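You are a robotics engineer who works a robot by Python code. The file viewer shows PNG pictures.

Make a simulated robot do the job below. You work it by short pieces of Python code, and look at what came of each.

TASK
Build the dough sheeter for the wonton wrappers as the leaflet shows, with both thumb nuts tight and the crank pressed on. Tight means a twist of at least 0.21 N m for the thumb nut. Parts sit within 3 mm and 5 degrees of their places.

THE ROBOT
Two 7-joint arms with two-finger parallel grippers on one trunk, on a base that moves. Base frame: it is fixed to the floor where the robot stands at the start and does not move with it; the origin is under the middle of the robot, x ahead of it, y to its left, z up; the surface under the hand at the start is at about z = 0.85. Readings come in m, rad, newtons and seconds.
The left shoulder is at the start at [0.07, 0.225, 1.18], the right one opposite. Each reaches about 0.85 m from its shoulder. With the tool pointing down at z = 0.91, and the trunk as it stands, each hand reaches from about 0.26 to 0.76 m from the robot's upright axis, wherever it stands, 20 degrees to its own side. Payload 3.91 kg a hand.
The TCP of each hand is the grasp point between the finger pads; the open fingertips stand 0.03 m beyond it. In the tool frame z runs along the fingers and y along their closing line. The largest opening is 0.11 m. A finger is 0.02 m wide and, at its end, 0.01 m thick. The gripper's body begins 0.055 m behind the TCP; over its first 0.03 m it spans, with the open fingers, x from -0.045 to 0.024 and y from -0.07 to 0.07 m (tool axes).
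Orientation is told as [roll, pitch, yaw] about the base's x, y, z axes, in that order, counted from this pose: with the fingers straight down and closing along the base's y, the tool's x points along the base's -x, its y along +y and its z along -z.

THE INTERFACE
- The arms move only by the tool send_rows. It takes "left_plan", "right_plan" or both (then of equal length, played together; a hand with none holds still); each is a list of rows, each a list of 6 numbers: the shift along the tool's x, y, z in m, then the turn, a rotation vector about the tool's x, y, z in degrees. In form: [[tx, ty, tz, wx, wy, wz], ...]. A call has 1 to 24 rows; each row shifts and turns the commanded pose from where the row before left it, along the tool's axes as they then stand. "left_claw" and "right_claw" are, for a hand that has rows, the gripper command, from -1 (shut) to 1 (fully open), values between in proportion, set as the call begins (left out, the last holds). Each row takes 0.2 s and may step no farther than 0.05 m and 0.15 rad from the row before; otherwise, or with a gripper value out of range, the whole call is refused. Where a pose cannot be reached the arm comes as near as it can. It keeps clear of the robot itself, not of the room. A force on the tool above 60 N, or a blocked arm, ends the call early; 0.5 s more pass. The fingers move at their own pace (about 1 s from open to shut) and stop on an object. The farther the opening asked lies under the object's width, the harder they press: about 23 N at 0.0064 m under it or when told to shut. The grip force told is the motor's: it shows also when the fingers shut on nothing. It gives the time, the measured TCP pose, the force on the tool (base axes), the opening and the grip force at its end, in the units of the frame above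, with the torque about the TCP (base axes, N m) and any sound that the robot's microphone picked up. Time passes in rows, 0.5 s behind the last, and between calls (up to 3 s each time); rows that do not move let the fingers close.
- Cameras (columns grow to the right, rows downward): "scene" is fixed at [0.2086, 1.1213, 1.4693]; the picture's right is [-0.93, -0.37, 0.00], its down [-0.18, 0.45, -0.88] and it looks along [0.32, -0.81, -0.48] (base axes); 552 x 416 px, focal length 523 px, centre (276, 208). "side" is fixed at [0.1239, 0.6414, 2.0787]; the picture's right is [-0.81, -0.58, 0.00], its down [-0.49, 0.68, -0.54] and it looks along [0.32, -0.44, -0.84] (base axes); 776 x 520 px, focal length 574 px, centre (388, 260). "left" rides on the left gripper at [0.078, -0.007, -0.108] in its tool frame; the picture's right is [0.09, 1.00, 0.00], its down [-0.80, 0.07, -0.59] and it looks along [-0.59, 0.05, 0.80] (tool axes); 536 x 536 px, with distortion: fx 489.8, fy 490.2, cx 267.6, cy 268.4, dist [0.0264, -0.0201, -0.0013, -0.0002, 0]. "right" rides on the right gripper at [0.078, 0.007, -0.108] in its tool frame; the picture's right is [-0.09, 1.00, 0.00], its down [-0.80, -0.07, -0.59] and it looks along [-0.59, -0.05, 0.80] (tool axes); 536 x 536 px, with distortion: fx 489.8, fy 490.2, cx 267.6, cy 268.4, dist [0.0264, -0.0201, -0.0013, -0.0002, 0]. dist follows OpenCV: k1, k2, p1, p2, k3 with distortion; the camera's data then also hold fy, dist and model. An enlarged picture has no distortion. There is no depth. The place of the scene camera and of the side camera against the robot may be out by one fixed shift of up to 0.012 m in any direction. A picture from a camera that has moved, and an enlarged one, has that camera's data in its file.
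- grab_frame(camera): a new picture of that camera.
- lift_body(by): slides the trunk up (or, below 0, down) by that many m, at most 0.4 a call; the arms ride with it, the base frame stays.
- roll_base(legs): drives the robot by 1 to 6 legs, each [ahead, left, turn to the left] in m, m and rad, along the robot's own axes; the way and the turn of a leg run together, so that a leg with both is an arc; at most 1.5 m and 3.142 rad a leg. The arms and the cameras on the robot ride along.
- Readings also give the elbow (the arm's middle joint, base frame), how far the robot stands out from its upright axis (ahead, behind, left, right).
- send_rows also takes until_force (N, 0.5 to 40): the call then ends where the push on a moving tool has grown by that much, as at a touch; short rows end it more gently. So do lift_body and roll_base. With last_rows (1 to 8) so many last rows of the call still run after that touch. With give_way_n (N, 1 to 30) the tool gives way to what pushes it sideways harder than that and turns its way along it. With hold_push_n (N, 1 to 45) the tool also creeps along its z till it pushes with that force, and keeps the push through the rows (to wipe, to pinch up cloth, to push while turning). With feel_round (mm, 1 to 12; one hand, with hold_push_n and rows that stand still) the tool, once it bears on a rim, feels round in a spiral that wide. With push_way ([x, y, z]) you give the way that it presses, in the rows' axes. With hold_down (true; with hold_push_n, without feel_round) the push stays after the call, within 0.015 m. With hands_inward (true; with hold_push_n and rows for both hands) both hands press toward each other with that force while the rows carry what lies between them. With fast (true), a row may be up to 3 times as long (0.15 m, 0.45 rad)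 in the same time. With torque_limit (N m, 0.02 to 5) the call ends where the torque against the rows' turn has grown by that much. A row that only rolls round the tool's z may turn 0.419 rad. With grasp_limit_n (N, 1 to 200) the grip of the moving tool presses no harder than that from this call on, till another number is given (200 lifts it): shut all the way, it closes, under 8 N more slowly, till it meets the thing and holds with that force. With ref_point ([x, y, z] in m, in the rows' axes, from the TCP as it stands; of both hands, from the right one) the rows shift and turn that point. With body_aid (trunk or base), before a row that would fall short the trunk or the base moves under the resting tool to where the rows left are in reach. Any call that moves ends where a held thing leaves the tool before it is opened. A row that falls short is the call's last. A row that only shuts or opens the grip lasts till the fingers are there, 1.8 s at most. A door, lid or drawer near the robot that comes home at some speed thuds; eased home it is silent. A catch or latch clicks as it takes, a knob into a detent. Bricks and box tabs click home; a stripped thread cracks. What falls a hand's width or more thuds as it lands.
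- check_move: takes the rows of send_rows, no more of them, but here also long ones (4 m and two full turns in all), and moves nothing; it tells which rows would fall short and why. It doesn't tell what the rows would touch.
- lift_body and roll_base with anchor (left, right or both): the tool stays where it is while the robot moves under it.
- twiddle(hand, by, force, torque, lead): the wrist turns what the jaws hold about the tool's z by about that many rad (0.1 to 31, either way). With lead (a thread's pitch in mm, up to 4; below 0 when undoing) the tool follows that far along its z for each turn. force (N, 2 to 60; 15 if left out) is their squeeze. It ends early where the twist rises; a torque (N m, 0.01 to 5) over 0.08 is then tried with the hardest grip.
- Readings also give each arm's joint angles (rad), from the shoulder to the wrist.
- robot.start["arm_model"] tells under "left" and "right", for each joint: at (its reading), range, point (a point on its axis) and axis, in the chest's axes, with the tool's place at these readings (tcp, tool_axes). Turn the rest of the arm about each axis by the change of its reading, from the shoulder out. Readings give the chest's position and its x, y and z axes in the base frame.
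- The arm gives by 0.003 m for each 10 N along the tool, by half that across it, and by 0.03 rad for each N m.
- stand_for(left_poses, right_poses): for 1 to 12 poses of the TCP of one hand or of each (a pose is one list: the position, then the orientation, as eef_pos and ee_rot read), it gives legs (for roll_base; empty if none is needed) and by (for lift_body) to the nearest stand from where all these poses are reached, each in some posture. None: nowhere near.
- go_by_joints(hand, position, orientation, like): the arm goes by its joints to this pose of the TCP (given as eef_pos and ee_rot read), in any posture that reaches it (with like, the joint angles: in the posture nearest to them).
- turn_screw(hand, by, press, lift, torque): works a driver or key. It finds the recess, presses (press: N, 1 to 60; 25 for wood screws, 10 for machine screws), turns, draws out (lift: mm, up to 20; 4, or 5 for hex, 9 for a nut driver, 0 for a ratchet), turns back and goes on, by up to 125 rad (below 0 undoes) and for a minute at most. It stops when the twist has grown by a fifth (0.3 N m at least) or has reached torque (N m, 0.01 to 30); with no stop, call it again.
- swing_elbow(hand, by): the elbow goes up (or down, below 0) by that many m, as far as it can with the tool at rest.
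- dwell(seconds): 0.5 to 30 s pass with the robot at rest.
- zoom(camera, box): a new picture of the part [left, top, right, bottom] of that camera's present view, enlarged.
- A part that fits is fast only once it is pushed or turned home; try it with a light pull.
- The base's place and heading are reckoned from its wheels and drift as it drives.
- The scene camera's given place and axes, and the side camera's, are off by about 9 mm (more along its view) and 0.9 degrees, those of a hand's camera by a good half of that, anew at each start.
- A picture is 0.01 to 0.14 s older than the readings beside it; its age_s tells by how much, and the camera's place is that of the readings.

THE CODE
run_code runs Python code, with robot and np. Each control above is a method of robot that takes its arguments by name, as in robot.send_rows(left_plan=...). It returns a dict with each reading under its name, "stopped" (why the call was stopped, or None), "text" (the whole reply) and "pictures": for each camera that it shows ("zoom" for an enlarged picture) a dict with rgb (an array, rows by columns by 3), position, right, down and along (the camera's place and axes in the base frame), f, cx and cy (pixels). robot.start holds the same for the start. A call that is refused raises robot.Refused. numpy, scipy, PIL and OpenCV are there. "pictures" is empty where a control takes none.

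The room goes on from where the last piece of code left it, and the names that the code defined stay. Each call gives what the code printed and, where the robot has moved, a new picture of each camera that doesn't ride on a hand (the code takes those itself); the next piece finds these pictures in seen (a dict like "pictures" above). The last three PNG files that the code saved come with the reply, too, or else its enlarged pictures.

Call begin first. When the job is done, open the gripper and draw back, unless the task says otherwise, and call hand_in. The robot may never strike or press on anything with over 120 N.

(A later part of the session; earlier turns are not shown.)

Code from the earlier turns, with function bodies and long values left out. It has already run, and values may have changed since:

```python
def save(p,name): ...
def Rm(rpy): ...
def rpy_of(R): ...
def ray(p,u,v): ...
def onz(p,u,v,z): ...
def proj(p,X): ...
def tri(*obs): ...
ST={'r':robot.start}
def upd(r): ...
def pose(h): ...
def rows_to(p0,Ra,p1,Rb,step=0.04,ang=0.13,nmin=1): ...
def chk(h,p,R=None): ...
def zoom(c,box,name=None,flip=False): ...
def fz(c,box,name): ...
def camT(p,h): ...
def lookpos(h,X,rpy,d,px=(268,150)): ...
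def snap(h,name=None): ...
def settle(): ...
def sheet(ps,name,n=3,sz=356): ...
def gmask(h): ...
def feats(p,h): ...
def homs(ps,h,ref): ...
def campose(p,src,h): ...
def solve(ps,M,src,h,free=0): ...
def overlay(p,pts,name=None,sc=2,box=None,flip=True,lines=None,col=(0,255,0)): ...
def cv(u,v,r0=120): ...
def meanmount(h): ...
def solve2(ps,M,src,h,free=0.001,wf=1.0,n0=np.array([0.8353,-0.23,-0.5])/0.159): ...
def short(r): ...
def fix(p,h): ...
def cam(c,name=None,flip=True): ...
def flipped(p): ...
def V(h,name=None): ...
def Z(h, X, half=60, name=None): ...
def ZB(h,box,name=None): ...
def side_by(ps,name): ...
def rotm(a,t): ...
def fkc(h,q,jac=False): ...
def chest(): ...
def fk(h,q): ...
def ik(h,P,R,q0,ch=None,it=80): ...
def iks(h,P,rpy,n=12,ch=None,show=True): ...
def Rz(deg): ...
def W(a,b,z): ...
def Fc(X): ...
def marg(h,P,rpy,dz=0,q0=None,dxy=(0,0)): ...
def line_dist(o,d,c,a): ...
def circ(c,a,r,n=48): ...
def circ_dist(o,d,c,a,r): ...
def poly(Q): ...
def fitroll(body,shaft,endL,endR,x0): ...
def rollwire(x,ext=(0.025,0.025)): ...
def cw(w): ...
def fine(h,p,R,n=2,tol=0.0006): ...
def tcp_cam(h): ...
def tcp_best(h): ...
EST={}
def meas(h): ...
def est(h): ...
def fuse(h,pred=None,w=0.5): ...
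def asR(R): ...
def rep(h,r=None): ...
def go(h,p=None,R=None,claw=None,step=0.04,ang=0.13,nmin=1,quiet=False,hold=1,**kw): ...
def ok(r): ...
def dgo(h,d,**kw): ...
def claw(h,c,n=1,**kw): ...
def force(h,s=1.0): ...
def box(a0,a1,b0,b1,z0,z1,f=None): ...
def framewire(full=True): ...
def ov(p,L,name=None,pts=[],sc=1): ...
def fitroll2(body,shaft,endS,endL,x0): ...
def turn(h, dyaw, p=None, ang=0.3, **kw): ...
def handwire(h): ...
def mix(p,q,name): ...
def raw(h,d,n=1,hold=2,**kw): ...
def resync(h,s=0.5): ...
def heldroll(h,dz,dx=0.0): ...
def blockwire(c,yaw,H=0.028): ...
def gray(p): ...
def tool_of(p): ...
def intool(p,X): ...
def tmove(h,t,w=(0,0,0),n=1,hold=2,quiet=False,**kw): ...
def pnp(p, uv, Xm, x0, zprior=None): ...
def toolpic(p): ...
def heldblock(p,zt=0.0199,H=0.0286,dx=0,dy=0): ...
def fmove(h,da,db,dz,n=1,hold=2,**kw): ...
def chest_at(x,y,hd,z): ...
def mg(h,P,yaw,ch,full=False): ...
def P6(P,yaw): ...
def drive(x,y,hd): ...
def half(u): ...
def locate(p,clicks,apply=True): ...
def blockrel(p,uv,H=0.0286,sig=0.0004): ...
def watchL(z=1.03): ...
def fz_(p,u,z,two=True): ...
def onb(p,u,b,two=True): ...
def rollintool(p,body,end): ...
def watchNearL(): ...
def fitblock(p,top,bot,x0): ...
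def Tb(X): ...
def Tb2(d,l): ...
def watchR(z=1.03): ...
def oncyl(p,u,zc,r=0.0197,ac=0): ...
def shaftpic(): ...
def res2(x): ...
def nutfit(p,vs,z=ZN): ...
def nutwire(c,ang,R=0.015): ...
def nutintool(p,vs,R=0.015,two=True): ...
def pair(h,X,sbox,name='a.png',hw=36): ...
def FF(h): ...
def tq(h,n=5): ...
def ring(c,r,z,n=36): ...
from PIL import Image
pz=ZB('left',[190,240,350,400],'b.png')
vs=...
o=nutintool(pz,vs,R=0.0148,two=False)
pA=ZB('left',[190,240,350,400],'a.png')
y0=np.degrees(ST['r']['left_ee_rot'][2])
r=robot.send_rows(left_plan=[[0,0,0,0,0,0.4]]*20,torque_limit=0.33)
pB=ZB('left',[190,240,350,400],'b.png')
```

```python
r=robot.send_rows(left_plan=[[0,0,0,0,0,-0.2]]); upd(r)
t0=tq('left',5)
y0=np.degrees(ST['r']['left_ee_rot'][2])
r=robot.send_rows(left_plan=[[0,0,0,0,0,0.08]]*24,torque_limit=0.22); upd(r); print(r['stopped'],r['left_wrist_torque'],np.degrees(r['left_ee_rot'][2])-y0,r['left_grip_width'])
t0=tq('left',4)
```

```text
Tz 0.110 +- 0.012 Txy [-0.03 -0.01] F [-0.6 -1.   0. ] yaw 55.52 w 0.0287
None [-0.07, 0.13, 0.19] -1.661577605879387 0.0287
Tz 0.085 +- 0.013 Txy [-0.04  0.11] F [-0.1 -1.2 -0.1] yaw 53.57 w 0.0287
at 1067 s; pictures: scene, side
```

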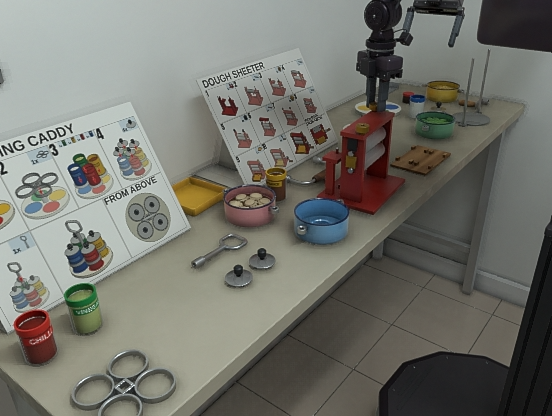

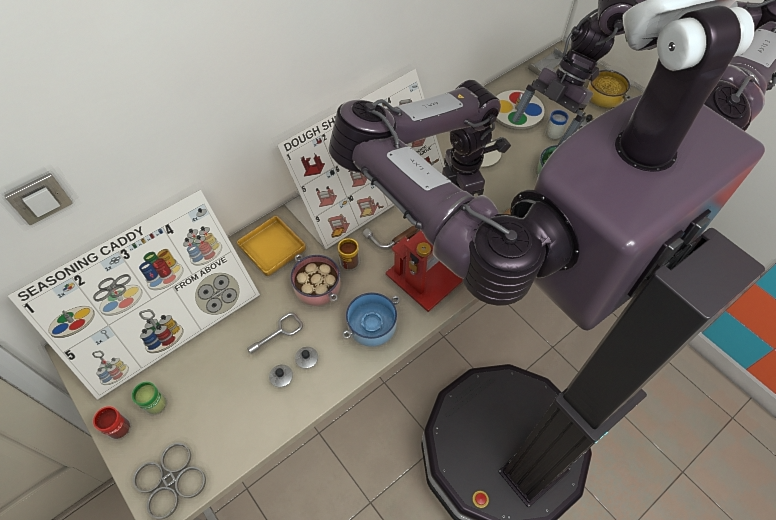

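```python
pC=ZB('left',[190,240,350,400],'b.png')
import cv2
def nutrot(p,q,c=(255,235)):
    # compare outlines through the bright/dark mask of the brass
    def m(p):
        a=p['rgb'].astype(float); return np.clip((a[...,1]-a[...,2])/(a[...,0]+10)*255,0,255).astype(np.float32)
    A,B=m(p),m(q)
    out=[]
    for (x,y) in [(224,95),(311,100),(146,128),(383,141),(196,447),(288,452)]:
        t=A[y-14:y+15,x-22:x+23]; s=B[y-24:y+25,x-37:x+38]
        res=cv2.matchTemplate(s,t,cv2.TM_SQDIFF); j,i=np.unravel_index(res.argmin(),res.shape); out.append((i-15,j-10))
    return out
print(nutrot(pA,pB),nutrot(pB,pC))
```

```text
[(np.int64(-2), np.int64(1)), (np.int64(-4), np.int64(0)), (np.int64(-2), np.int64(2)), (np.int64(-2), np.int64(-1)), (np.int64(3), np.int64(2)), (np.int64(2), np.int64(1))] [(np.int64(0), np.int64(0)), (np.int64(-1), np.int64(0)), (np.int64(-1), np.int64(1)), (np.int64(0), np.int64(0)), (np.int64(0), np.int64(0)), (np.int64(1), np.int64(0))]
at 1067 s; pictures: b.png
```

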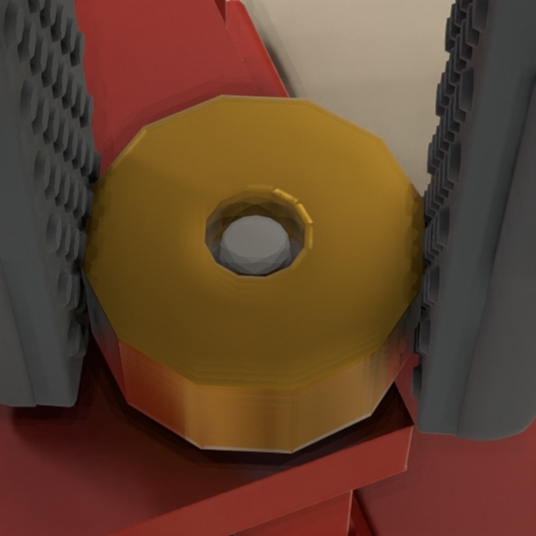

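```python
def bracket(h,step,lim,n=24):
    t0=tq(h,5)
    y0=np.degrees(ST['r'][h+'_ee_rot'][2])
    r=robot.send_rows(**{h+'_plan':[[0,0,0,0,0,step]]*n},torque_limit=max(0.02,lim-t0)); upd(r)
    print('  step',step,'abs limit',lim,'->',(r['stopped'] or 'no stop')[:18],r[h+'_wrist_torque'],round(np.degrees(r[h+'_ee_rot'][2])-y0,2))
    return r['stopped']
for lim in (0.21,0.25):
    if not bracket('left',0.08,lim): break
```

```text
Tz 0.072 +- 0.015 Txy [-0.02  0.04] F [-0.1 -1.4  0.1] yaw 53.57 w 0.0287
  step 0.08 abs limit 0.21 -> stopped in row 5 ( [-0.11, -0.07, 0.0] -0.06
Tz -0.012 +- 0.009 Txy [-0.04 -0.04] F [-0.4 -1.2  0.1] yaw 53.51 w 0.0287
  step 0.08 abs limit 0.25 -> no stop [-0.07, -0.04, 0.12] -1.55
at 1080 s; pictures: scene, side
```

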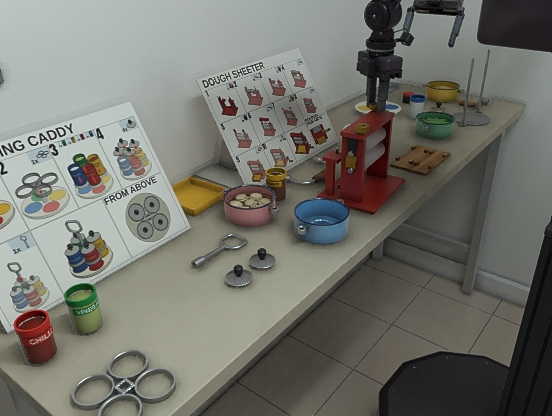

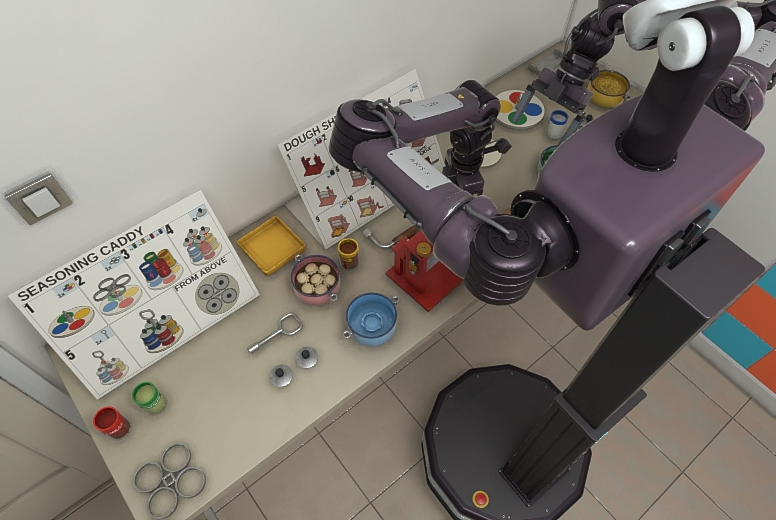

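```python
for k in range(2):
    if bracket('left',0.8,0.37): break
print([l for l in ST['r']['text'].split('\n') if 'sound' in l or 'hear' in l or 'crack' in l])
pD=ZB('left',[190,240,350,400],'b.png'); print([(int(a),int(b)) for a,b in nutrot(pC,pD)])
bracket('left',0.08,0.26)
```

```text
Tz 0.104 +- 0.005 Txy [-0.05 -0.02] F [-0.7 -1.3 -0. ] yaw 51.97 w 0.0287
  step 0.8 abs limit 0.37 -> stopped in row 6 ( [-0.07, -0.01, -0.07] -3.84
[]
[(-3, 1), (-1, 0), (-1, 1), (-1, 0), (1, 1), (0, 1)]
Tz -0.038 +- 0.015 Txy [-0.04 -0.04] F [-0.3 -1.4 -0.1] yaw 48.24 w 0.0287
  step 0.08 abs limit 0.26 -> no stop [-0.08, 0.1, 0.15] -1.32
at 1094 s; pictures: scene, side, b.png
```

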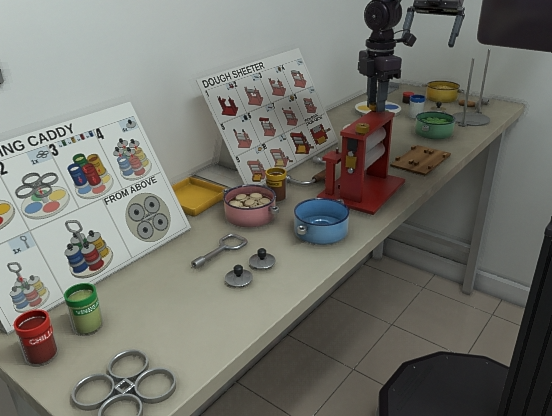

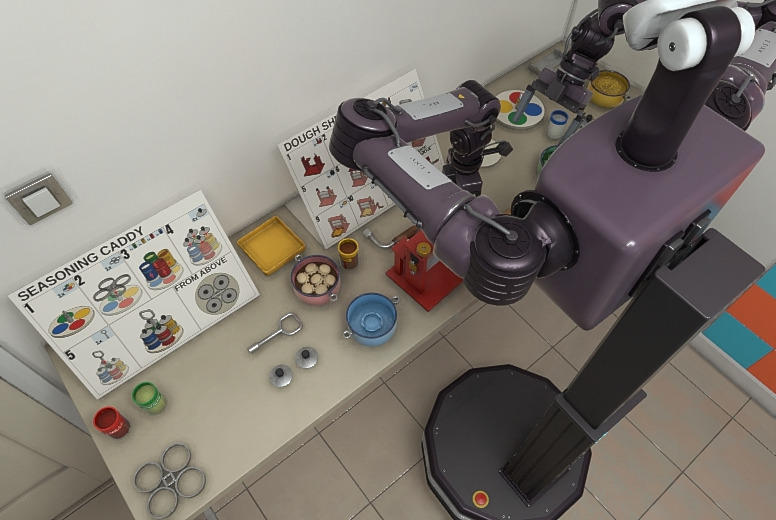

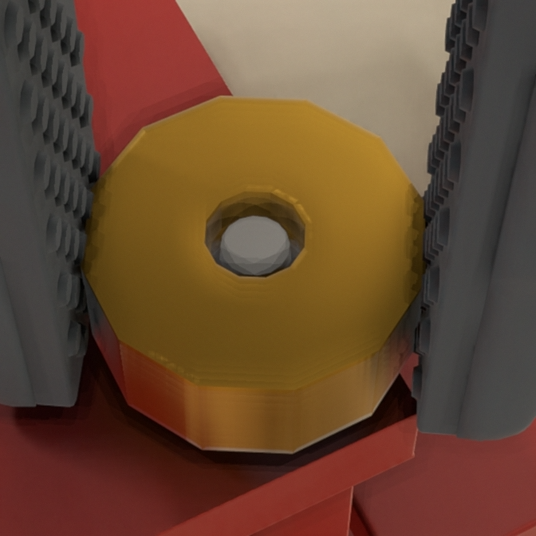

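```python
tq('left',8)
for k in range(2):
    for j in range(2):
        r=robot.send_rows(right_plan=[[0,0,-0.002,0,0,0]]*12+[[0,0,0.002,0,0,0]]*12); upd(r)
    tq('left',8)
```

```text
Tz 0.080 +- 0.010 Txy [-0.02 -0.03] F [-0.3 -1.5  2.1] yaw 46.87 w 0.0287
Tz 0.081 +- 0.012 Txy [-0.02  0.01] F [-0.1 -1.7  2.1] yaw 46.75 w 0.0287
Tz 0.075 +- 0.005 Txy [0.04 0.04] F [-0.2 -1.8  2.1] yaw 46.75 w 0.0287
at 1128 s; pictures: scene, side
```

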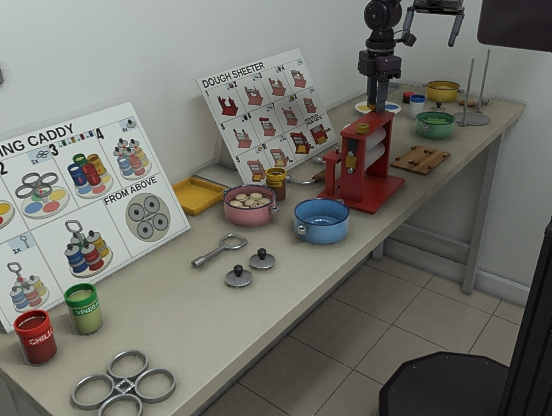

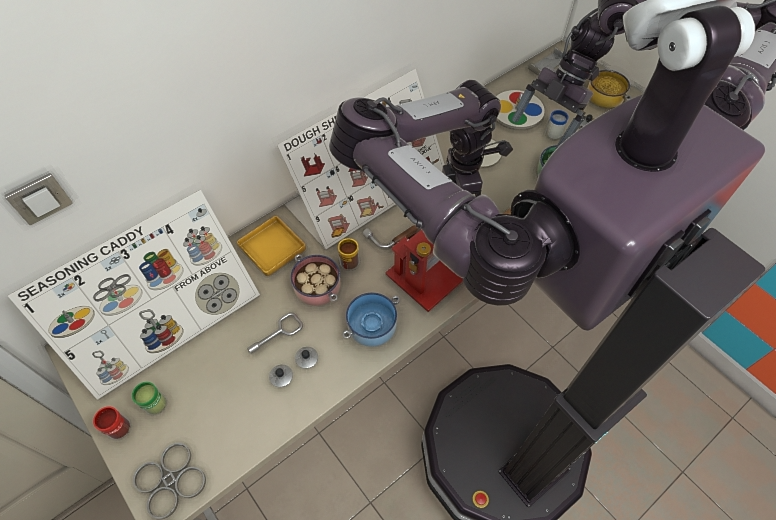

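```python
claw('left',cw(0.0445),4)
pE=ZB('left',[190,240,350,400],'a.png'); yE=np.degrees(ST['r']['left_ee_rot'][2])
r=robot.twiddle(hand='left',by=1.0,force=23,torque=0.31,lead=1.25); upd(r); EST.clear()
print(r['stopped'],r['fingers rolled'],r['strokes'],r['left_eef_pos'],np.degrees(r['left_ee_rot']),yE,r['left_joint angles'],r['time'])
print([l for l in r['text'].split('\n') if 'sound' in l or 'hear' in l or 'crack' in l])
pz=ZB('left',[190,240,350,400],'b.png')
```

```text
left pos [ 0.4581 -0.1295  1.0695] rpy [ 0.2 -0.  51.7] F [-0.02, -0.83, 0.22] T [0.03, 0.02, 0.01] w 0.0447 gf 0.1 stop None t 1129.1
the twist at the wrist rose to the torque asked for 0.017 2 [0.4572, -0.1287, 1.0695] [ 0.3438  0.1719 44.2896] 46.52417296462285 [1.625, 0.126, -1.93, 1.714, -1.211, 0.007, -2.049] 1139.3
[]
at 1139 s; pictures: scene, side, a.png, b.png
```

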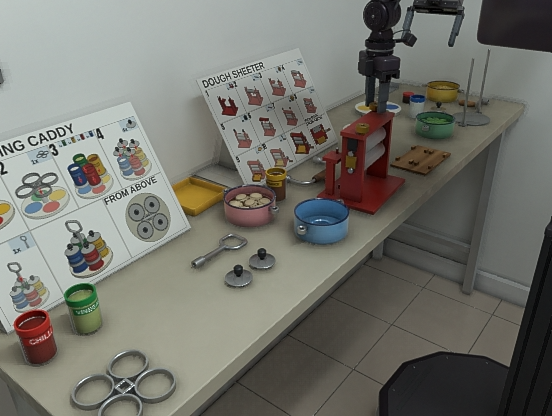

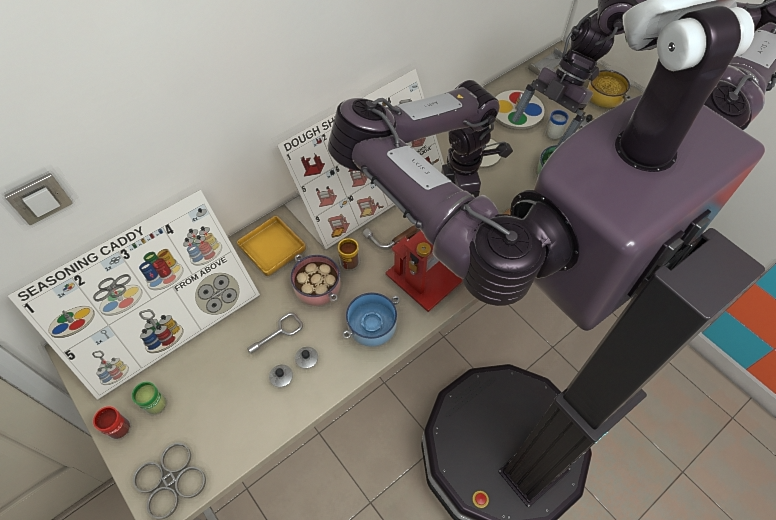

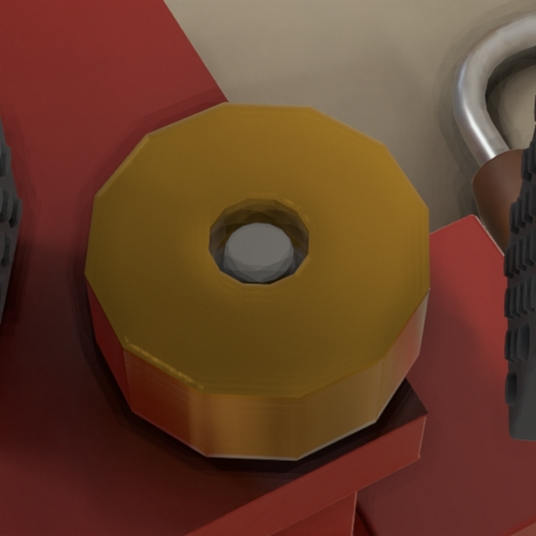

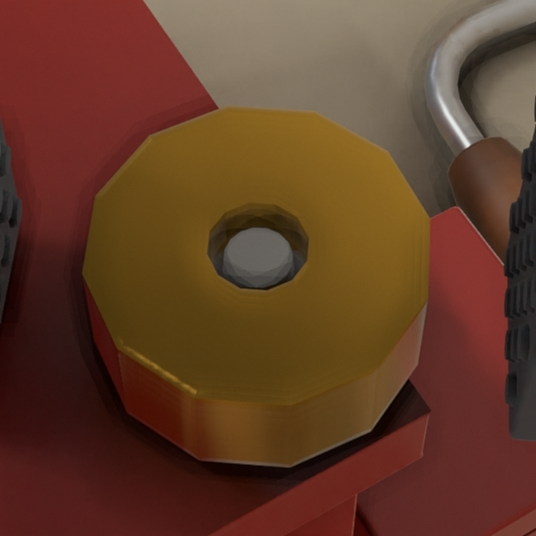

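```python
claw('left',-1,5,grasp_limit_n=200)
def yawL(): return np.degrees(ST['r']['left_ee_rot'][2])
Y0=yawL()
def tzs(n=6):
    T=[]
    for i in range(n):
        r=robot.dwell(seconds=0.5); upd(r); T.append(r['left_wrist_torque'][2])
    return np.mean(T)
def dyn(step=0.8,lims=(0.10,0.17,0.24,0.31)):
    out=[]; y=yawL()
    for lim in lims:
        t0=tzs(3)
        r=robot.send_rows(left_plan=[[0,0,0,0,0,step]]*5,torque_limit=max(0.02,lim-t0)); upd(r)
        out.append((lim,bool(r['stopped'])))
        if not r['stopped']: break
    return out
LOG=[]
for k in range(4):
    r=robot.send_rows(left_plan=[[0,0,0,0,0,-0.8]]*20); upd(r); e=r['left_wrist_torque'][2]
    pm=tzs(6); yb=yawL()-Y0
    r=robot.send_rows(left_plan=[[0,0,0,0,0,0.8]]*3); upd(r); e2=r['left_wrist_torque'][2]
    pp=tzs(6)
    LOG.append((yb,e,pm,e2,pp)); print('back %.1f deg: undo end %.2f plateau %.3f | tighten end %.2f plateau %.3f'%LOG[-1])
    if abs(pm)<0.025 and abs(pp)<0.025: break
print(dyn(),yawL()-Y0)
pz=ZB('left',[190,240,350,400],'b.png')
```

```text
left pos [ 0.458  -0.1291  1.0687] rpy [ 0.4  0.2 44.3] F [-0.06, -0.78, 0.02] T [0.02, -0.14, 0.03] w 0.0286 gf 23.1 stop None t 1140.9
back 15.6 deg: undo end -0.26 plateau -0.045 | tighten end 0.31 plateau 0.113
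back 29.2 deg: undo end -0.10 plateau -0.038 | tighten end 0.14 plateau 0.052
back 43.3 deg: undo end -0.18 plateau -0.053 | tighten end 0.17 plateau 0.077
back 56.6 deg: undo end -0.13 plateau -0.033 | tighten end 0.16 plateau 0.070
[(0.1, True), (0.17, False)] 50.82135642810402
at 1192 s; pictures: scene, side, b.png
```

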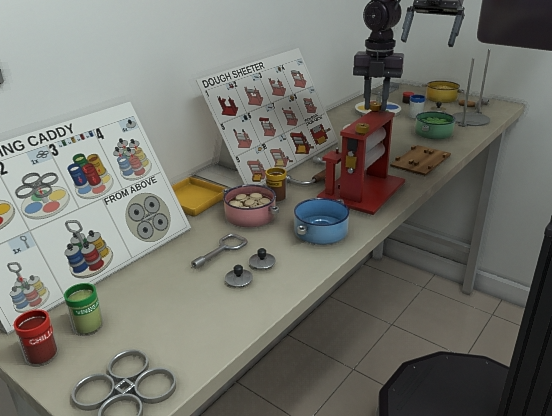

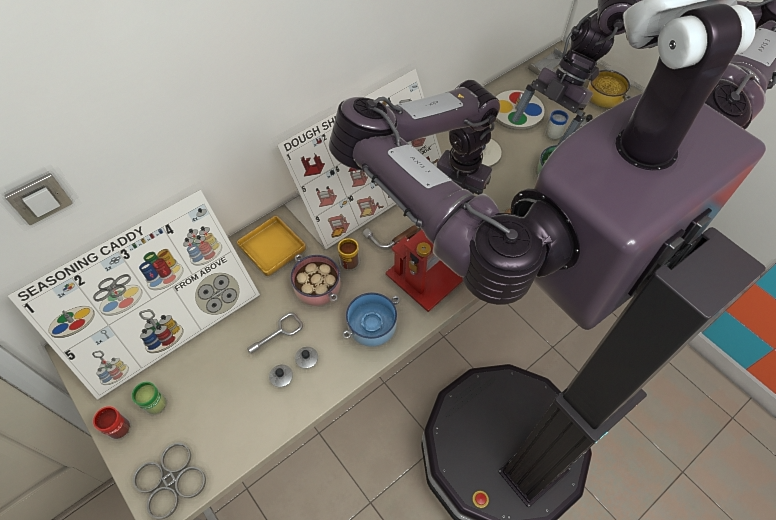

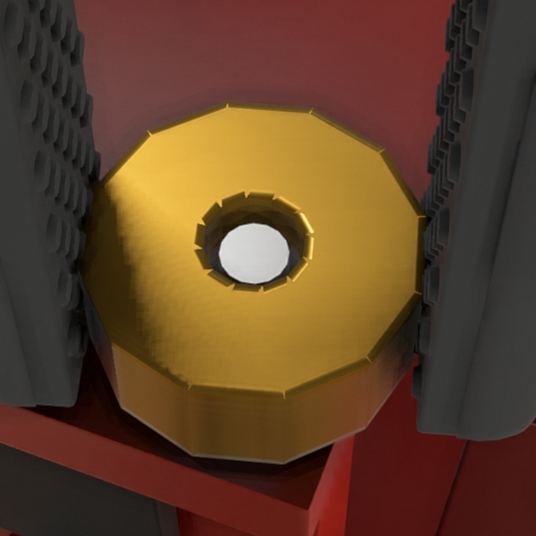

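```python
for k in range(3):
    d=yawL()-Y0
    if d<0.6: break
    n=int(min(24,np.ceil(d/0.9))); st=min(0.9,(d+0.3)/n)
    r=robot.send_rows(left_plan=[[0,0,0,0,0,st]]*n); upd(r); print(round(yawL()-Y0,1),r['left_wrist_torque'],[l for l in r['text'].split('\n') if 'sound' in l or 'crack' in l])
pz=ZB('left',[190,240,350,400],'a.png')
claw('left',cw(0.0445),4)
r=robot.twiddle(hand='left',by=0.6,force=23,torque=0.31,lead=1.25); upd(r); EST.clear()
print(r['stopped'],r['fingers rolled'],r['strokes'],r['left_eef_pos'],np.degrees(r['left_ee_rot']),[l for l in r['text'].split('\n') if 'sound' in l or 'crack' in l])
pz=ZB('left',[190,240,350,400],'b.png')
```

```text
29.0 [0.01, 0.01, 0.2] []
7.8 [-0.01, -0.06, 0.3] []
-0.1 [-0.02, -0.07, 0.29] []
left pos [ 0.4588 -0.1287  1.0689] rpy [ 0.4  0.1 44.1] F [-0.1, -0.31, -0.5] T [0.0, -0.01, 0.01] w 0.0445 gf 0.0 stop None t 1206.2
the twist at the wrist rose to the torque asked for 0.332 2 [0.4588, -0.1276, 1.0694] [ 0.2865  0.2865 11.4592] []
at 1218 s; pictures: scene, side, a.png, b.png
```

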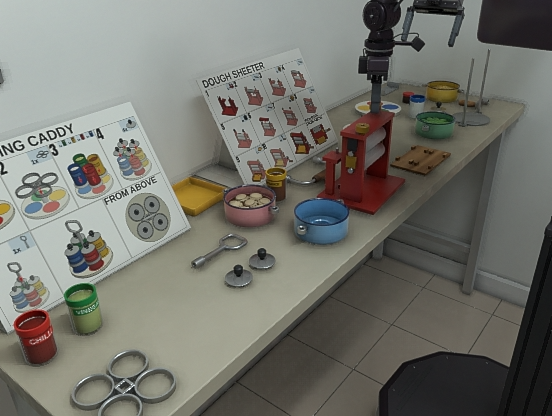

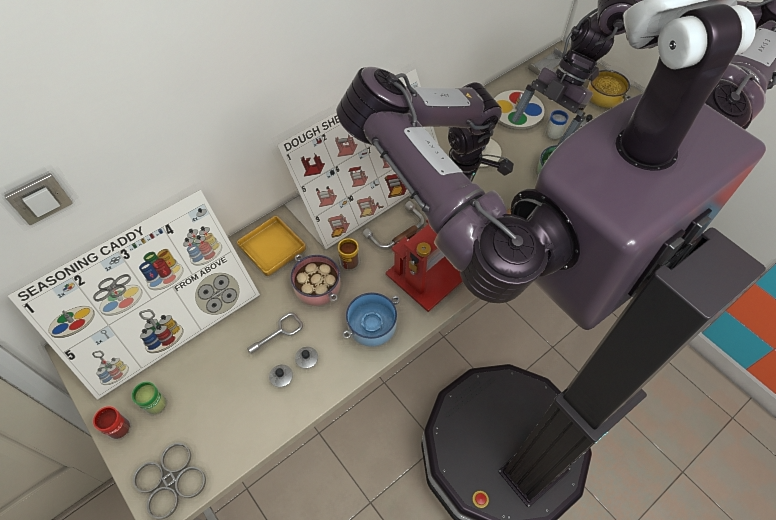

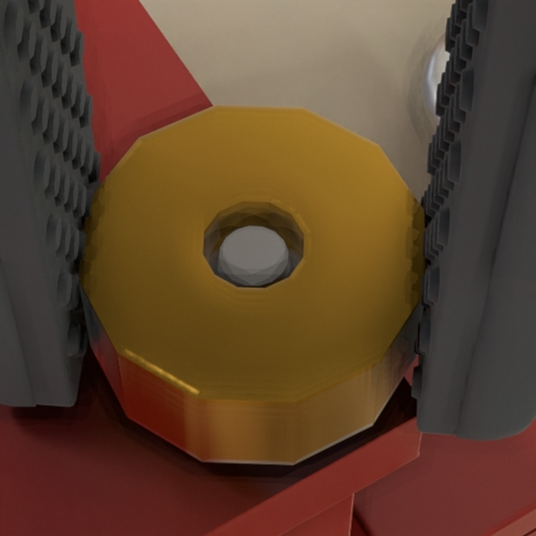

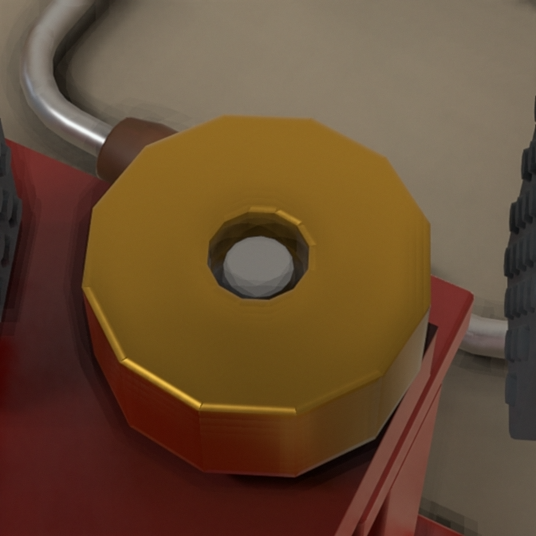

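```python
claw('left',cw(0.048),3)
tmove('left',[0,0,-0.045],n=4)
EST.clear()
NL=np.array([0.4519,0.0282])
turn('left',65,p=[NL[0],NL[1],1.115])
go('left',[NL[0],NL[1],1.10],(0,0,76.8),step=0.008)
print(ST['r']['left_joint angles'])
pz=Z('left',[NL[0],NL[1],1.054],70,'b.png')
```

```text
left pos [ 0.4597 -0.1288  1.0694] rpy [ 0.3  0.3 11.3] F [-0.35, 0.1, 0.28] T [-0.01, 0.02, -0.01] w 0.0475 gf 0.1 stop None t 1218.8
left pos [ 0.46   -0.1289  1.1138] rpy [ 0.4  0.3 11.4] F [-0.03, 0.02, 0.61] T [-0.01, 0.0, -0.01] w 0.0475 gf 0.1 stop None t 1220.3
left pos [0.4517 0.0287 1.1152] rpy [ 0.3  0.5 76.4] F [-0.3, -0.7, -0.3] T [0.0, -0.02, -0.04] w 0.0475 gf 0.1 stop None t 1223.1
left pos [0.4514 0.0286 1.099 ] rpy [-0.1 -0.  76.8] F [0.3, 0.9, -0.4] T [0.0, 0.04, -0.04] w 0.0475 gf 0.1 stop None t 1224.0
[1.815, 0.607, -2.098, 2.231, -1.143, -0.075, -1.504]
at 1224 s; pictures: scene, side, b.png
```

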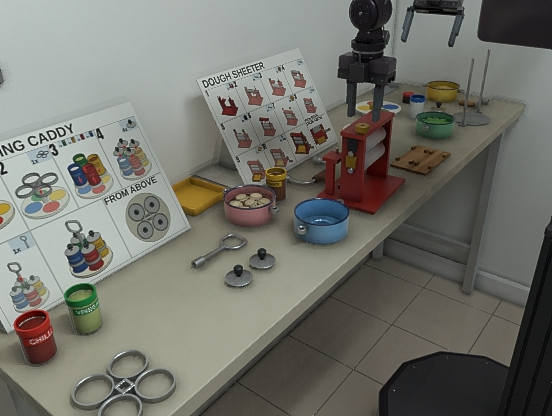

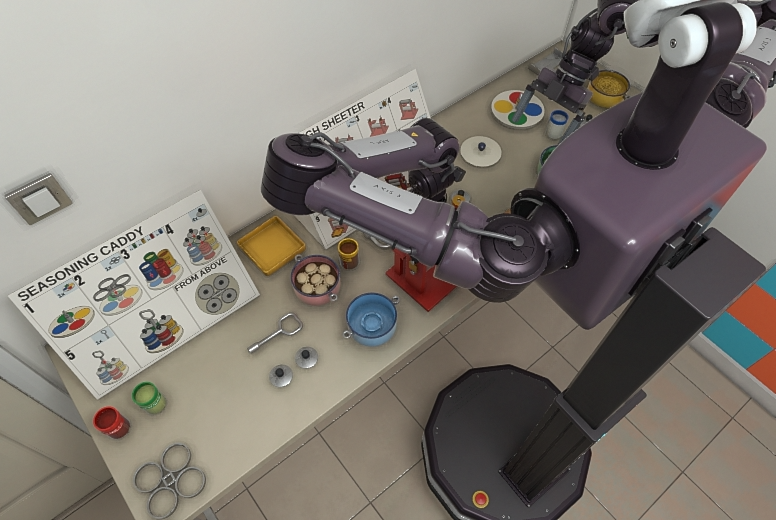

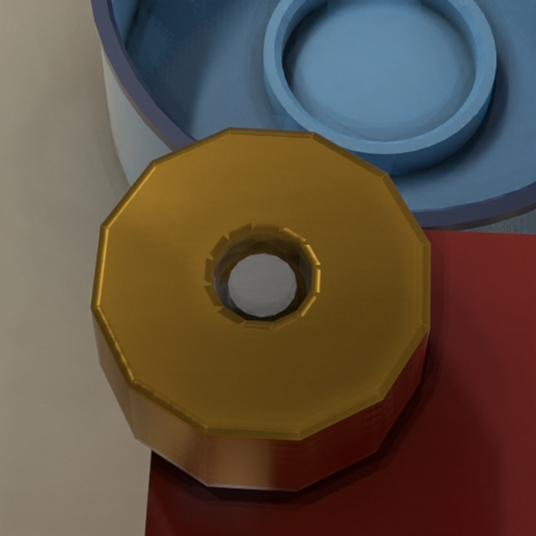

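```python
vs=[(229,127),(315,132),(388,172),(430,243),(430,326),(384,398),(301,440),(206,434),(128,385),(92,308),(102,225),(153,161)]
o=nutintool(pz,vs,R=0.0148,two=False); print(nutfit(pz,vs,z=1.0539))
tmove('left',[o[0],o[1],0.0295],n=6,until_force=4)
pz=ZB('left',[190,240,350,400],'b.png')
```

```text
in tool [ 0.0018 -0.0011  0.0438  0.0148] per mm z [-0.4803  0.0358  1.      0.1006]
nut [0.4515 0.0273 1.0539] R [0.0149 0.0148 0.015  0.0148 0.0148 0.0148 0.0149 0.0148 0.0149 0.0148 0.0148 0.0148] vertex angle 3.1501715018598087
(array([0.4515, 0.0273, 1.0539]), np.float64(3.1501715018598087))
left pos [0.452  0.0259 1.0693] rpy [-0.1 -0.  76.8] F [0.26, -0.04, -0.14] T [0.01, -0.01, 0.0] w 0.0475 gf 0.2 stop None t 1226.0
at 1226 s; pictures: scene, side, b.png
```

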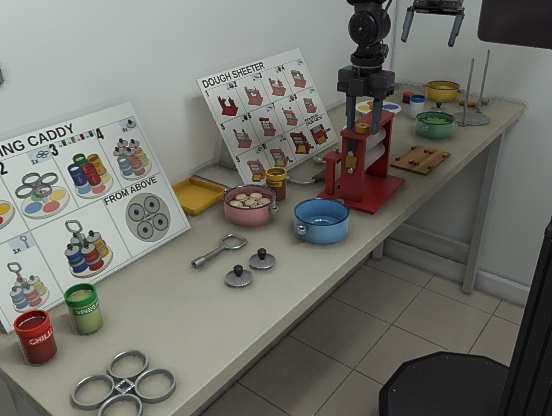

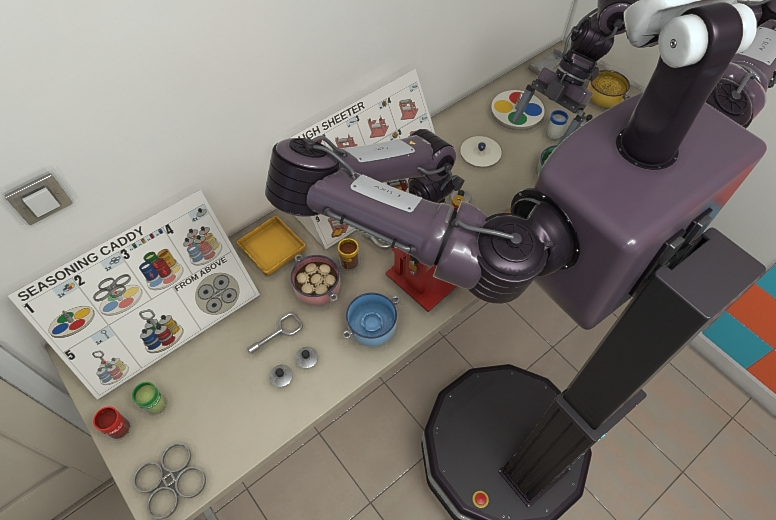

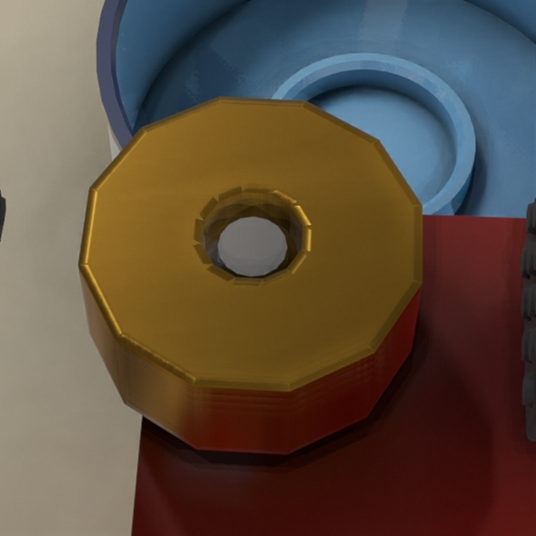

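```python
vs=[(219,97),(306,101),(380,140),(421,206),(421,285),(375,354),(289,391),(193,385),(116,337),(79,264),(90,188),(141,128)]
o=nutintool(pz,vs,R=0.0148,two=False)
if np.hypot(o[0],o[1])>0.0007: tmove('left',[o[0],o[1],0])
r=robot.twiddle(hand='left',by=0.6,force=23,torque=0.30,lead=1.25); upd(r); EST.clear()
print(r['stopped'],r['fingers rolled'],r['strokes'],r['left_eef_pos'],np.degrees(r['left_ee_rot']),[l for l in r['text'].split('\n') if 'sound' in l or 'crack' in l])
pz=ZB('left',[190,240,350,400],'b.png')
```

```text
in tool [-0.0006  0.0001  0.0151  0.0148] per mm z [-0.6163  0.0543  1.      0.125 ]
the twist at the wrist rose to the torque asked for 0.017 2 [0.4511, 0.0253, 1.0684] [ 0.1719 -0.2292 73.9116] []
at 1237 s; pictures: scene, side, b.png
```

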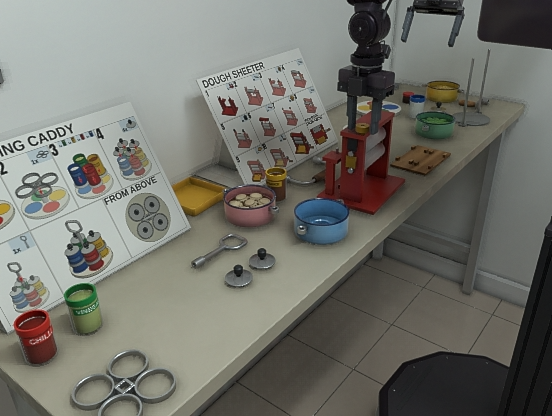

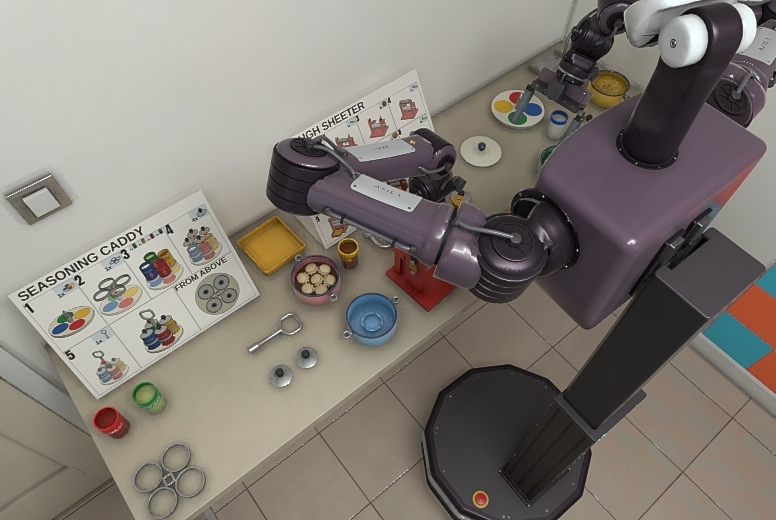

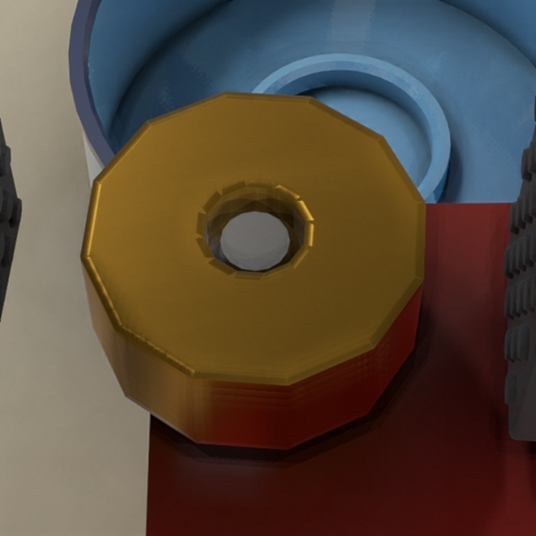

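```python
claw('left',cw(0.05),3)
tmove('left',[0,0,-0.09],n=6)
EST.clear()
turn('left',-60,p=[0.43,0.16,1.19]); claw('left',1,3)
print(ST['r']['left_joint angles'])
zoom('side',[320,120,440,240],'a.png'); zoom('scene',[225,105,345,195],'b.png')
```

```text
left pos [0.4516 0.0258 1.0694] rpy [ 0.1 -0.3 73.9] F [0.02, -0.06, -0.06] T [0.01, -0.01, 0.01] w 0.0507 gf 0.1 stop None t 1238.1
left pos [0.4525 0.025  1.1595] rpy [ 0.1 -0.2 73.9] F [-0.03, 0.0, 0.05] T [-0.02, 0.03, -0.02] w 0.0507 gf 0.1 stop None t 1240.1
left pos [0.4374 0.1154 1.1788] rpy [-0.2 -0.1 34.7] F [0.2, 0.4, -0.5] T [-0.02, 0.03, 0.0] w 0.0507 gf 0.1 stop None t 1242.0
   !! left hand out of reach, approached as far as the arm can: row 6 (row 6: joint 4, 5 at its end (1 is at the shoulder); short by 0.013 m and 0.105 rad)
left pos [0.4371 0.1151 1.179 ] rpy [-0.  -0.1 34.7] F [-0.16, 0.13, -0.13] T [-0.02, -0.01, -0.01] w 0.1103 gf 0.1 stop None t 1243.3
[1.85, 1.059, -1.798, 2.519, -1.473, 0.093, -2.347]
at 1243 s; pictures: scene, side, a.png, b.png
```

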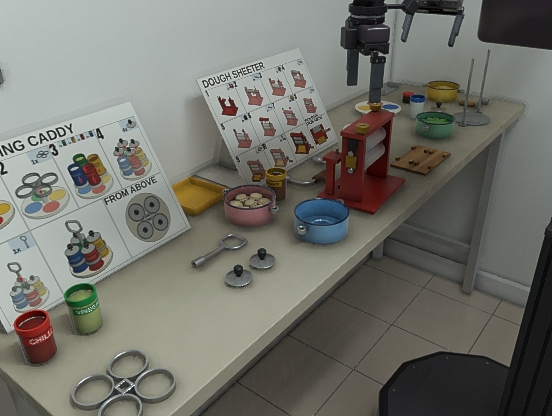

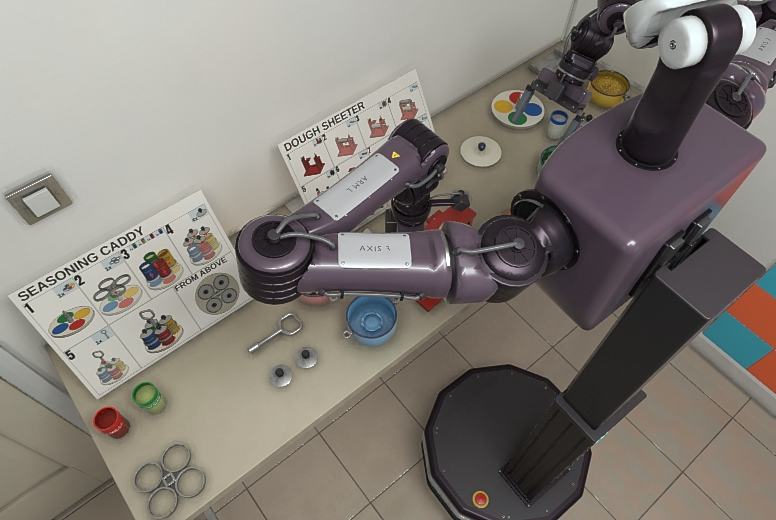

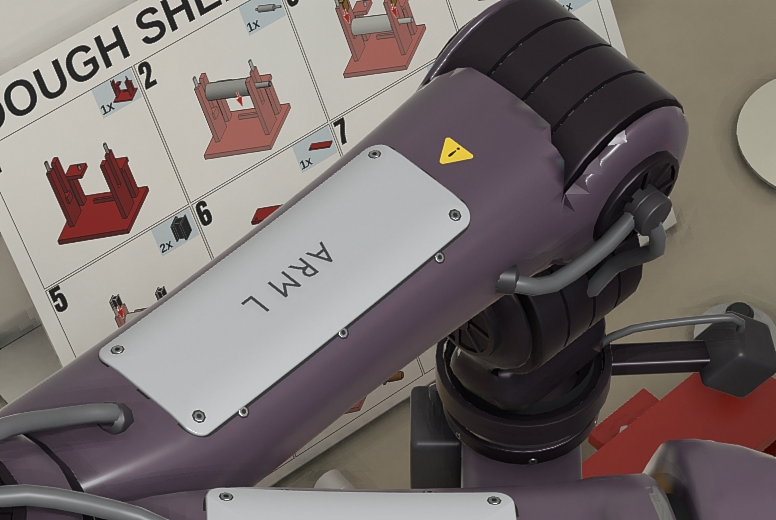

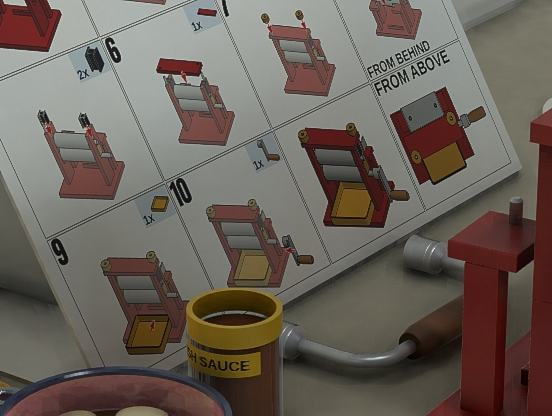

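```python
sc=zoom('scene',[225,105,345,195])
nL=np.array([0.835,-0.232,-0.499])
def onleaf(p,u,v):
    o,d=ray(p,u,v); return o+d*(0.159-nL@o)/(nL@d)
X8=onleaf(sc,395,15); XT=onleaf(sc,440,135); XF=onleaf(sc,345,175); X9=onleaf(sc,145,300); X10=onleaf(sc,255,245)
print(X8,XT,XF,X9,X10)
tgt=(XT+XF)/2
Pp=lookpos('right',tgt,(0,-18,0),0.36,px=(268,330)); print(Pp)
print(chk('right',Pp,(0,-18,0)))
```

```text
[ 0.677  -0.3358  0.9703] [ 0.638  -0.3202  0.8979] [ 0.6689 -0.2192  0.9026] [ 0.7189 -0.0193  0.8934] [ 0.6904 -0.1187  0.8919]
[ 0.4452 -0.2552  0.9932]
every row is in reach
{'stopped': None, 'text': 'every row is in reach', 'every row is in reach': '', 'pictures': {}}
at 1243 s; pictures: scene, side, 1521_zoom.png
```

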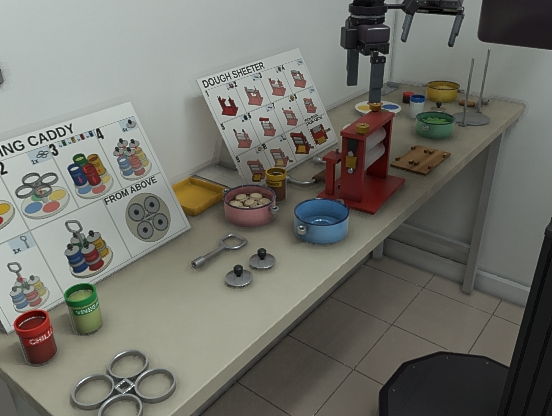

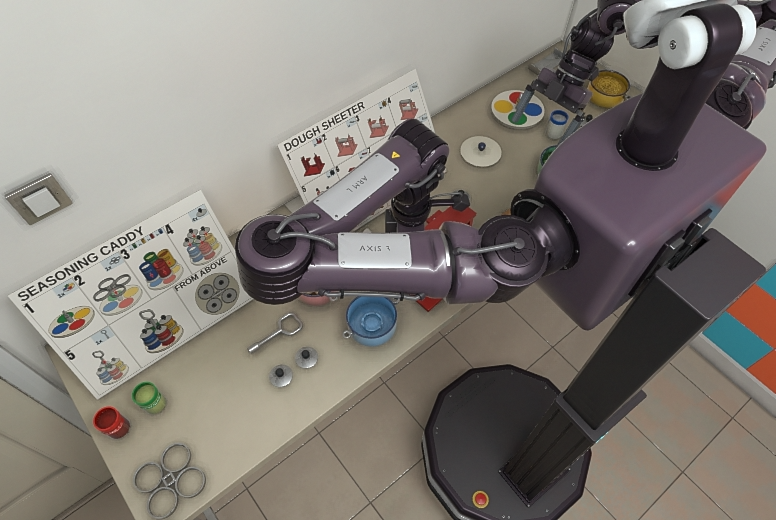

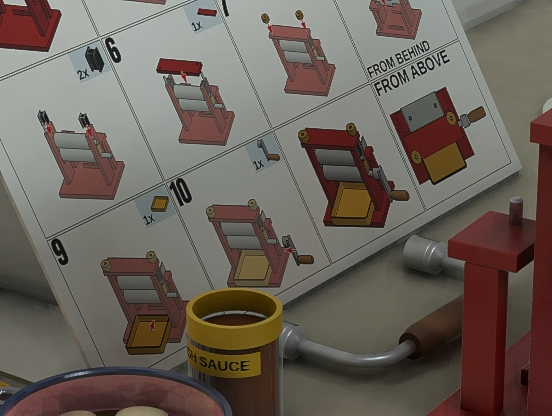

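```python
go('right',[0.44,-0.31,1.16],(0,-14,0),step=0.025)
go('right',[0.46,-0.30,1.05],(0,-14,0),step=0.025)
p=V('right'); 
Z('right',XT,62,'a.png'); Z('right',XF,62,'b.png'); Z('right',X8+[0.005,0,0.012],62,'c.png')
print(proj(p,XT),proj(p,XF),proj(p,X8),proj(p,X10))
```

```text
right pos [ 0.4406 -0.3098  1.1599] rpy [  0.  -14.2  -0. ] F [0.0, 1.2, -0.4] T [-0.01, -0.03, 0.0] w 0.1099 gf 0.1 stop None t 1246.7
right pos [ 0.4595 -0.3008  1.0492] rpy [ -0. -14.  -0.] F [-0.9, -0.4, -0.3] T [-0.01, 0.01, 0.01] w 0.1099 gf 0.1 stop None t 1248.6
[289.2419 274.5897] [157.7662 256.3708] [302.7506 162.6804] [ 40.6113 261.2255]
at 1249 s; pictures: scene, side, a.png, b.png, c.png
```

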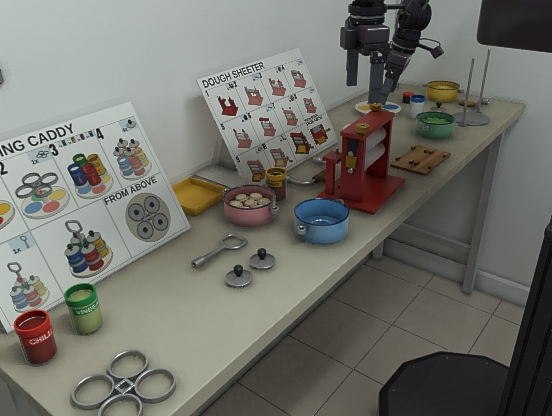

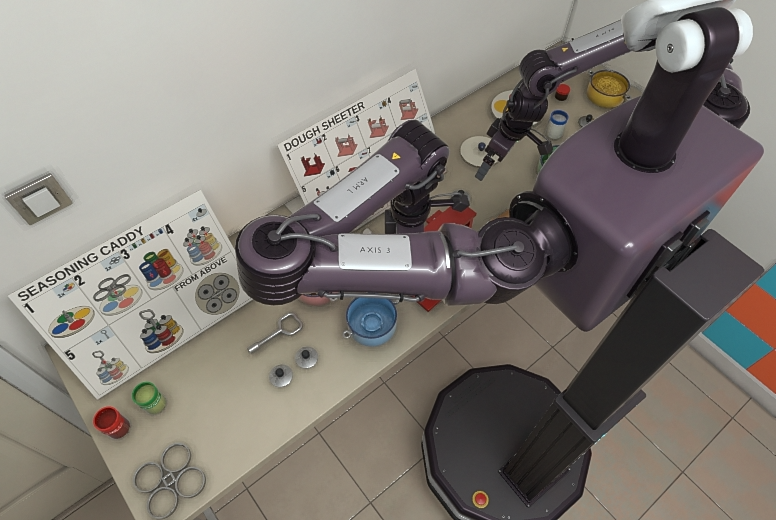

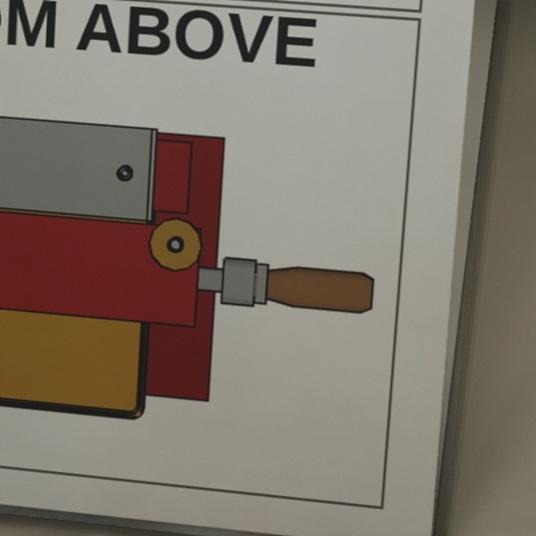

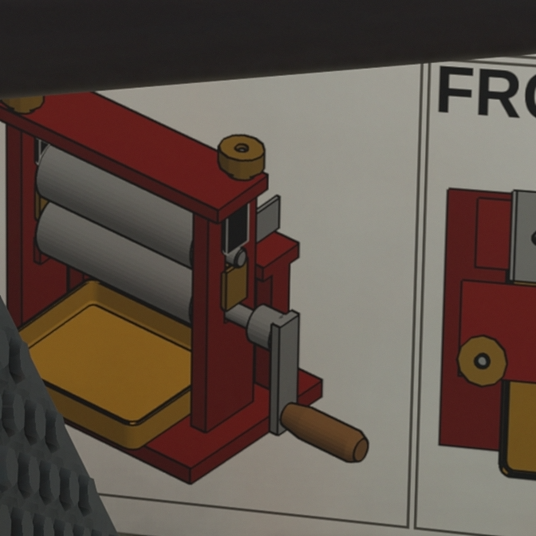

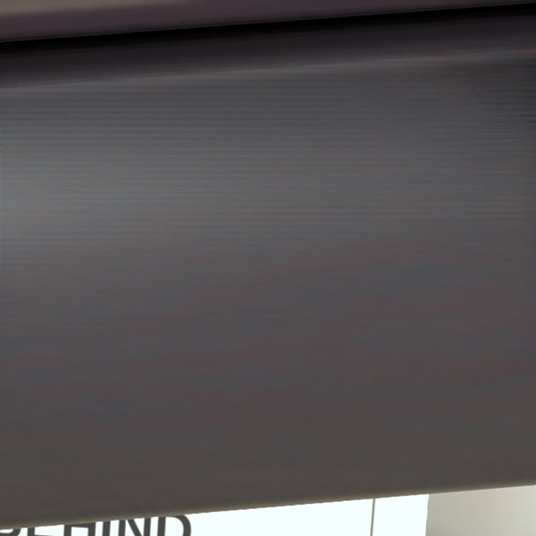

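```python
go('right',[0.47,-0.29,1.085],(0,-22,0),step=0.02)
pT=Z('right',XT+[0.008,0.015,0.004],75); p8=Z('right',X8+[0.018,0.015,0.025],75,'c.png')
eu=np.cross(nL,[0,0,1.]); eu/=np.linalg.norm(eu); 
if eu[1]>0: eu=-eu
ev=np.cross(nL,eu); 
if ev[2]>0: ev=-ev
def rect(p,C,half=0.055,N=900):
    s=np.linspace(-half,half,N); U,Vv=np.meshgrid(s,s)
    C=C+nL*(0.159-nL@C)/(nL@nL)
    X=C+U[...,None]*eu+Vv[...,None]*ev
    d=X-np.array(p['position']); z=d@np.array(p['along'])
    mx=(p['f']*(d@np.array(p['right']))/z+p['cx']).astype(np.float32); my=(p['f']*(d@np.array(p['down']))/z+p['cy']).astype(np.float32)
    return cv2.remap(p['rgb'],mx,my,cv2.INTER_CUBIC)
Image.fromarray(rect(pT,XT+[0.008,0.015,0.004])).save('a.png')
```

```text
right pos [ 0.4697 -0.2903  1.0851] rpy [ -0.1 -22.   -0. ] F [0.4, 0.0, 0.8] T [-0.01, 0.01, -0.02] w 0.1099 gf 0.0 stop None t 1249.7
at 1250 s; pictures: scene, side, c.png, a.png
```

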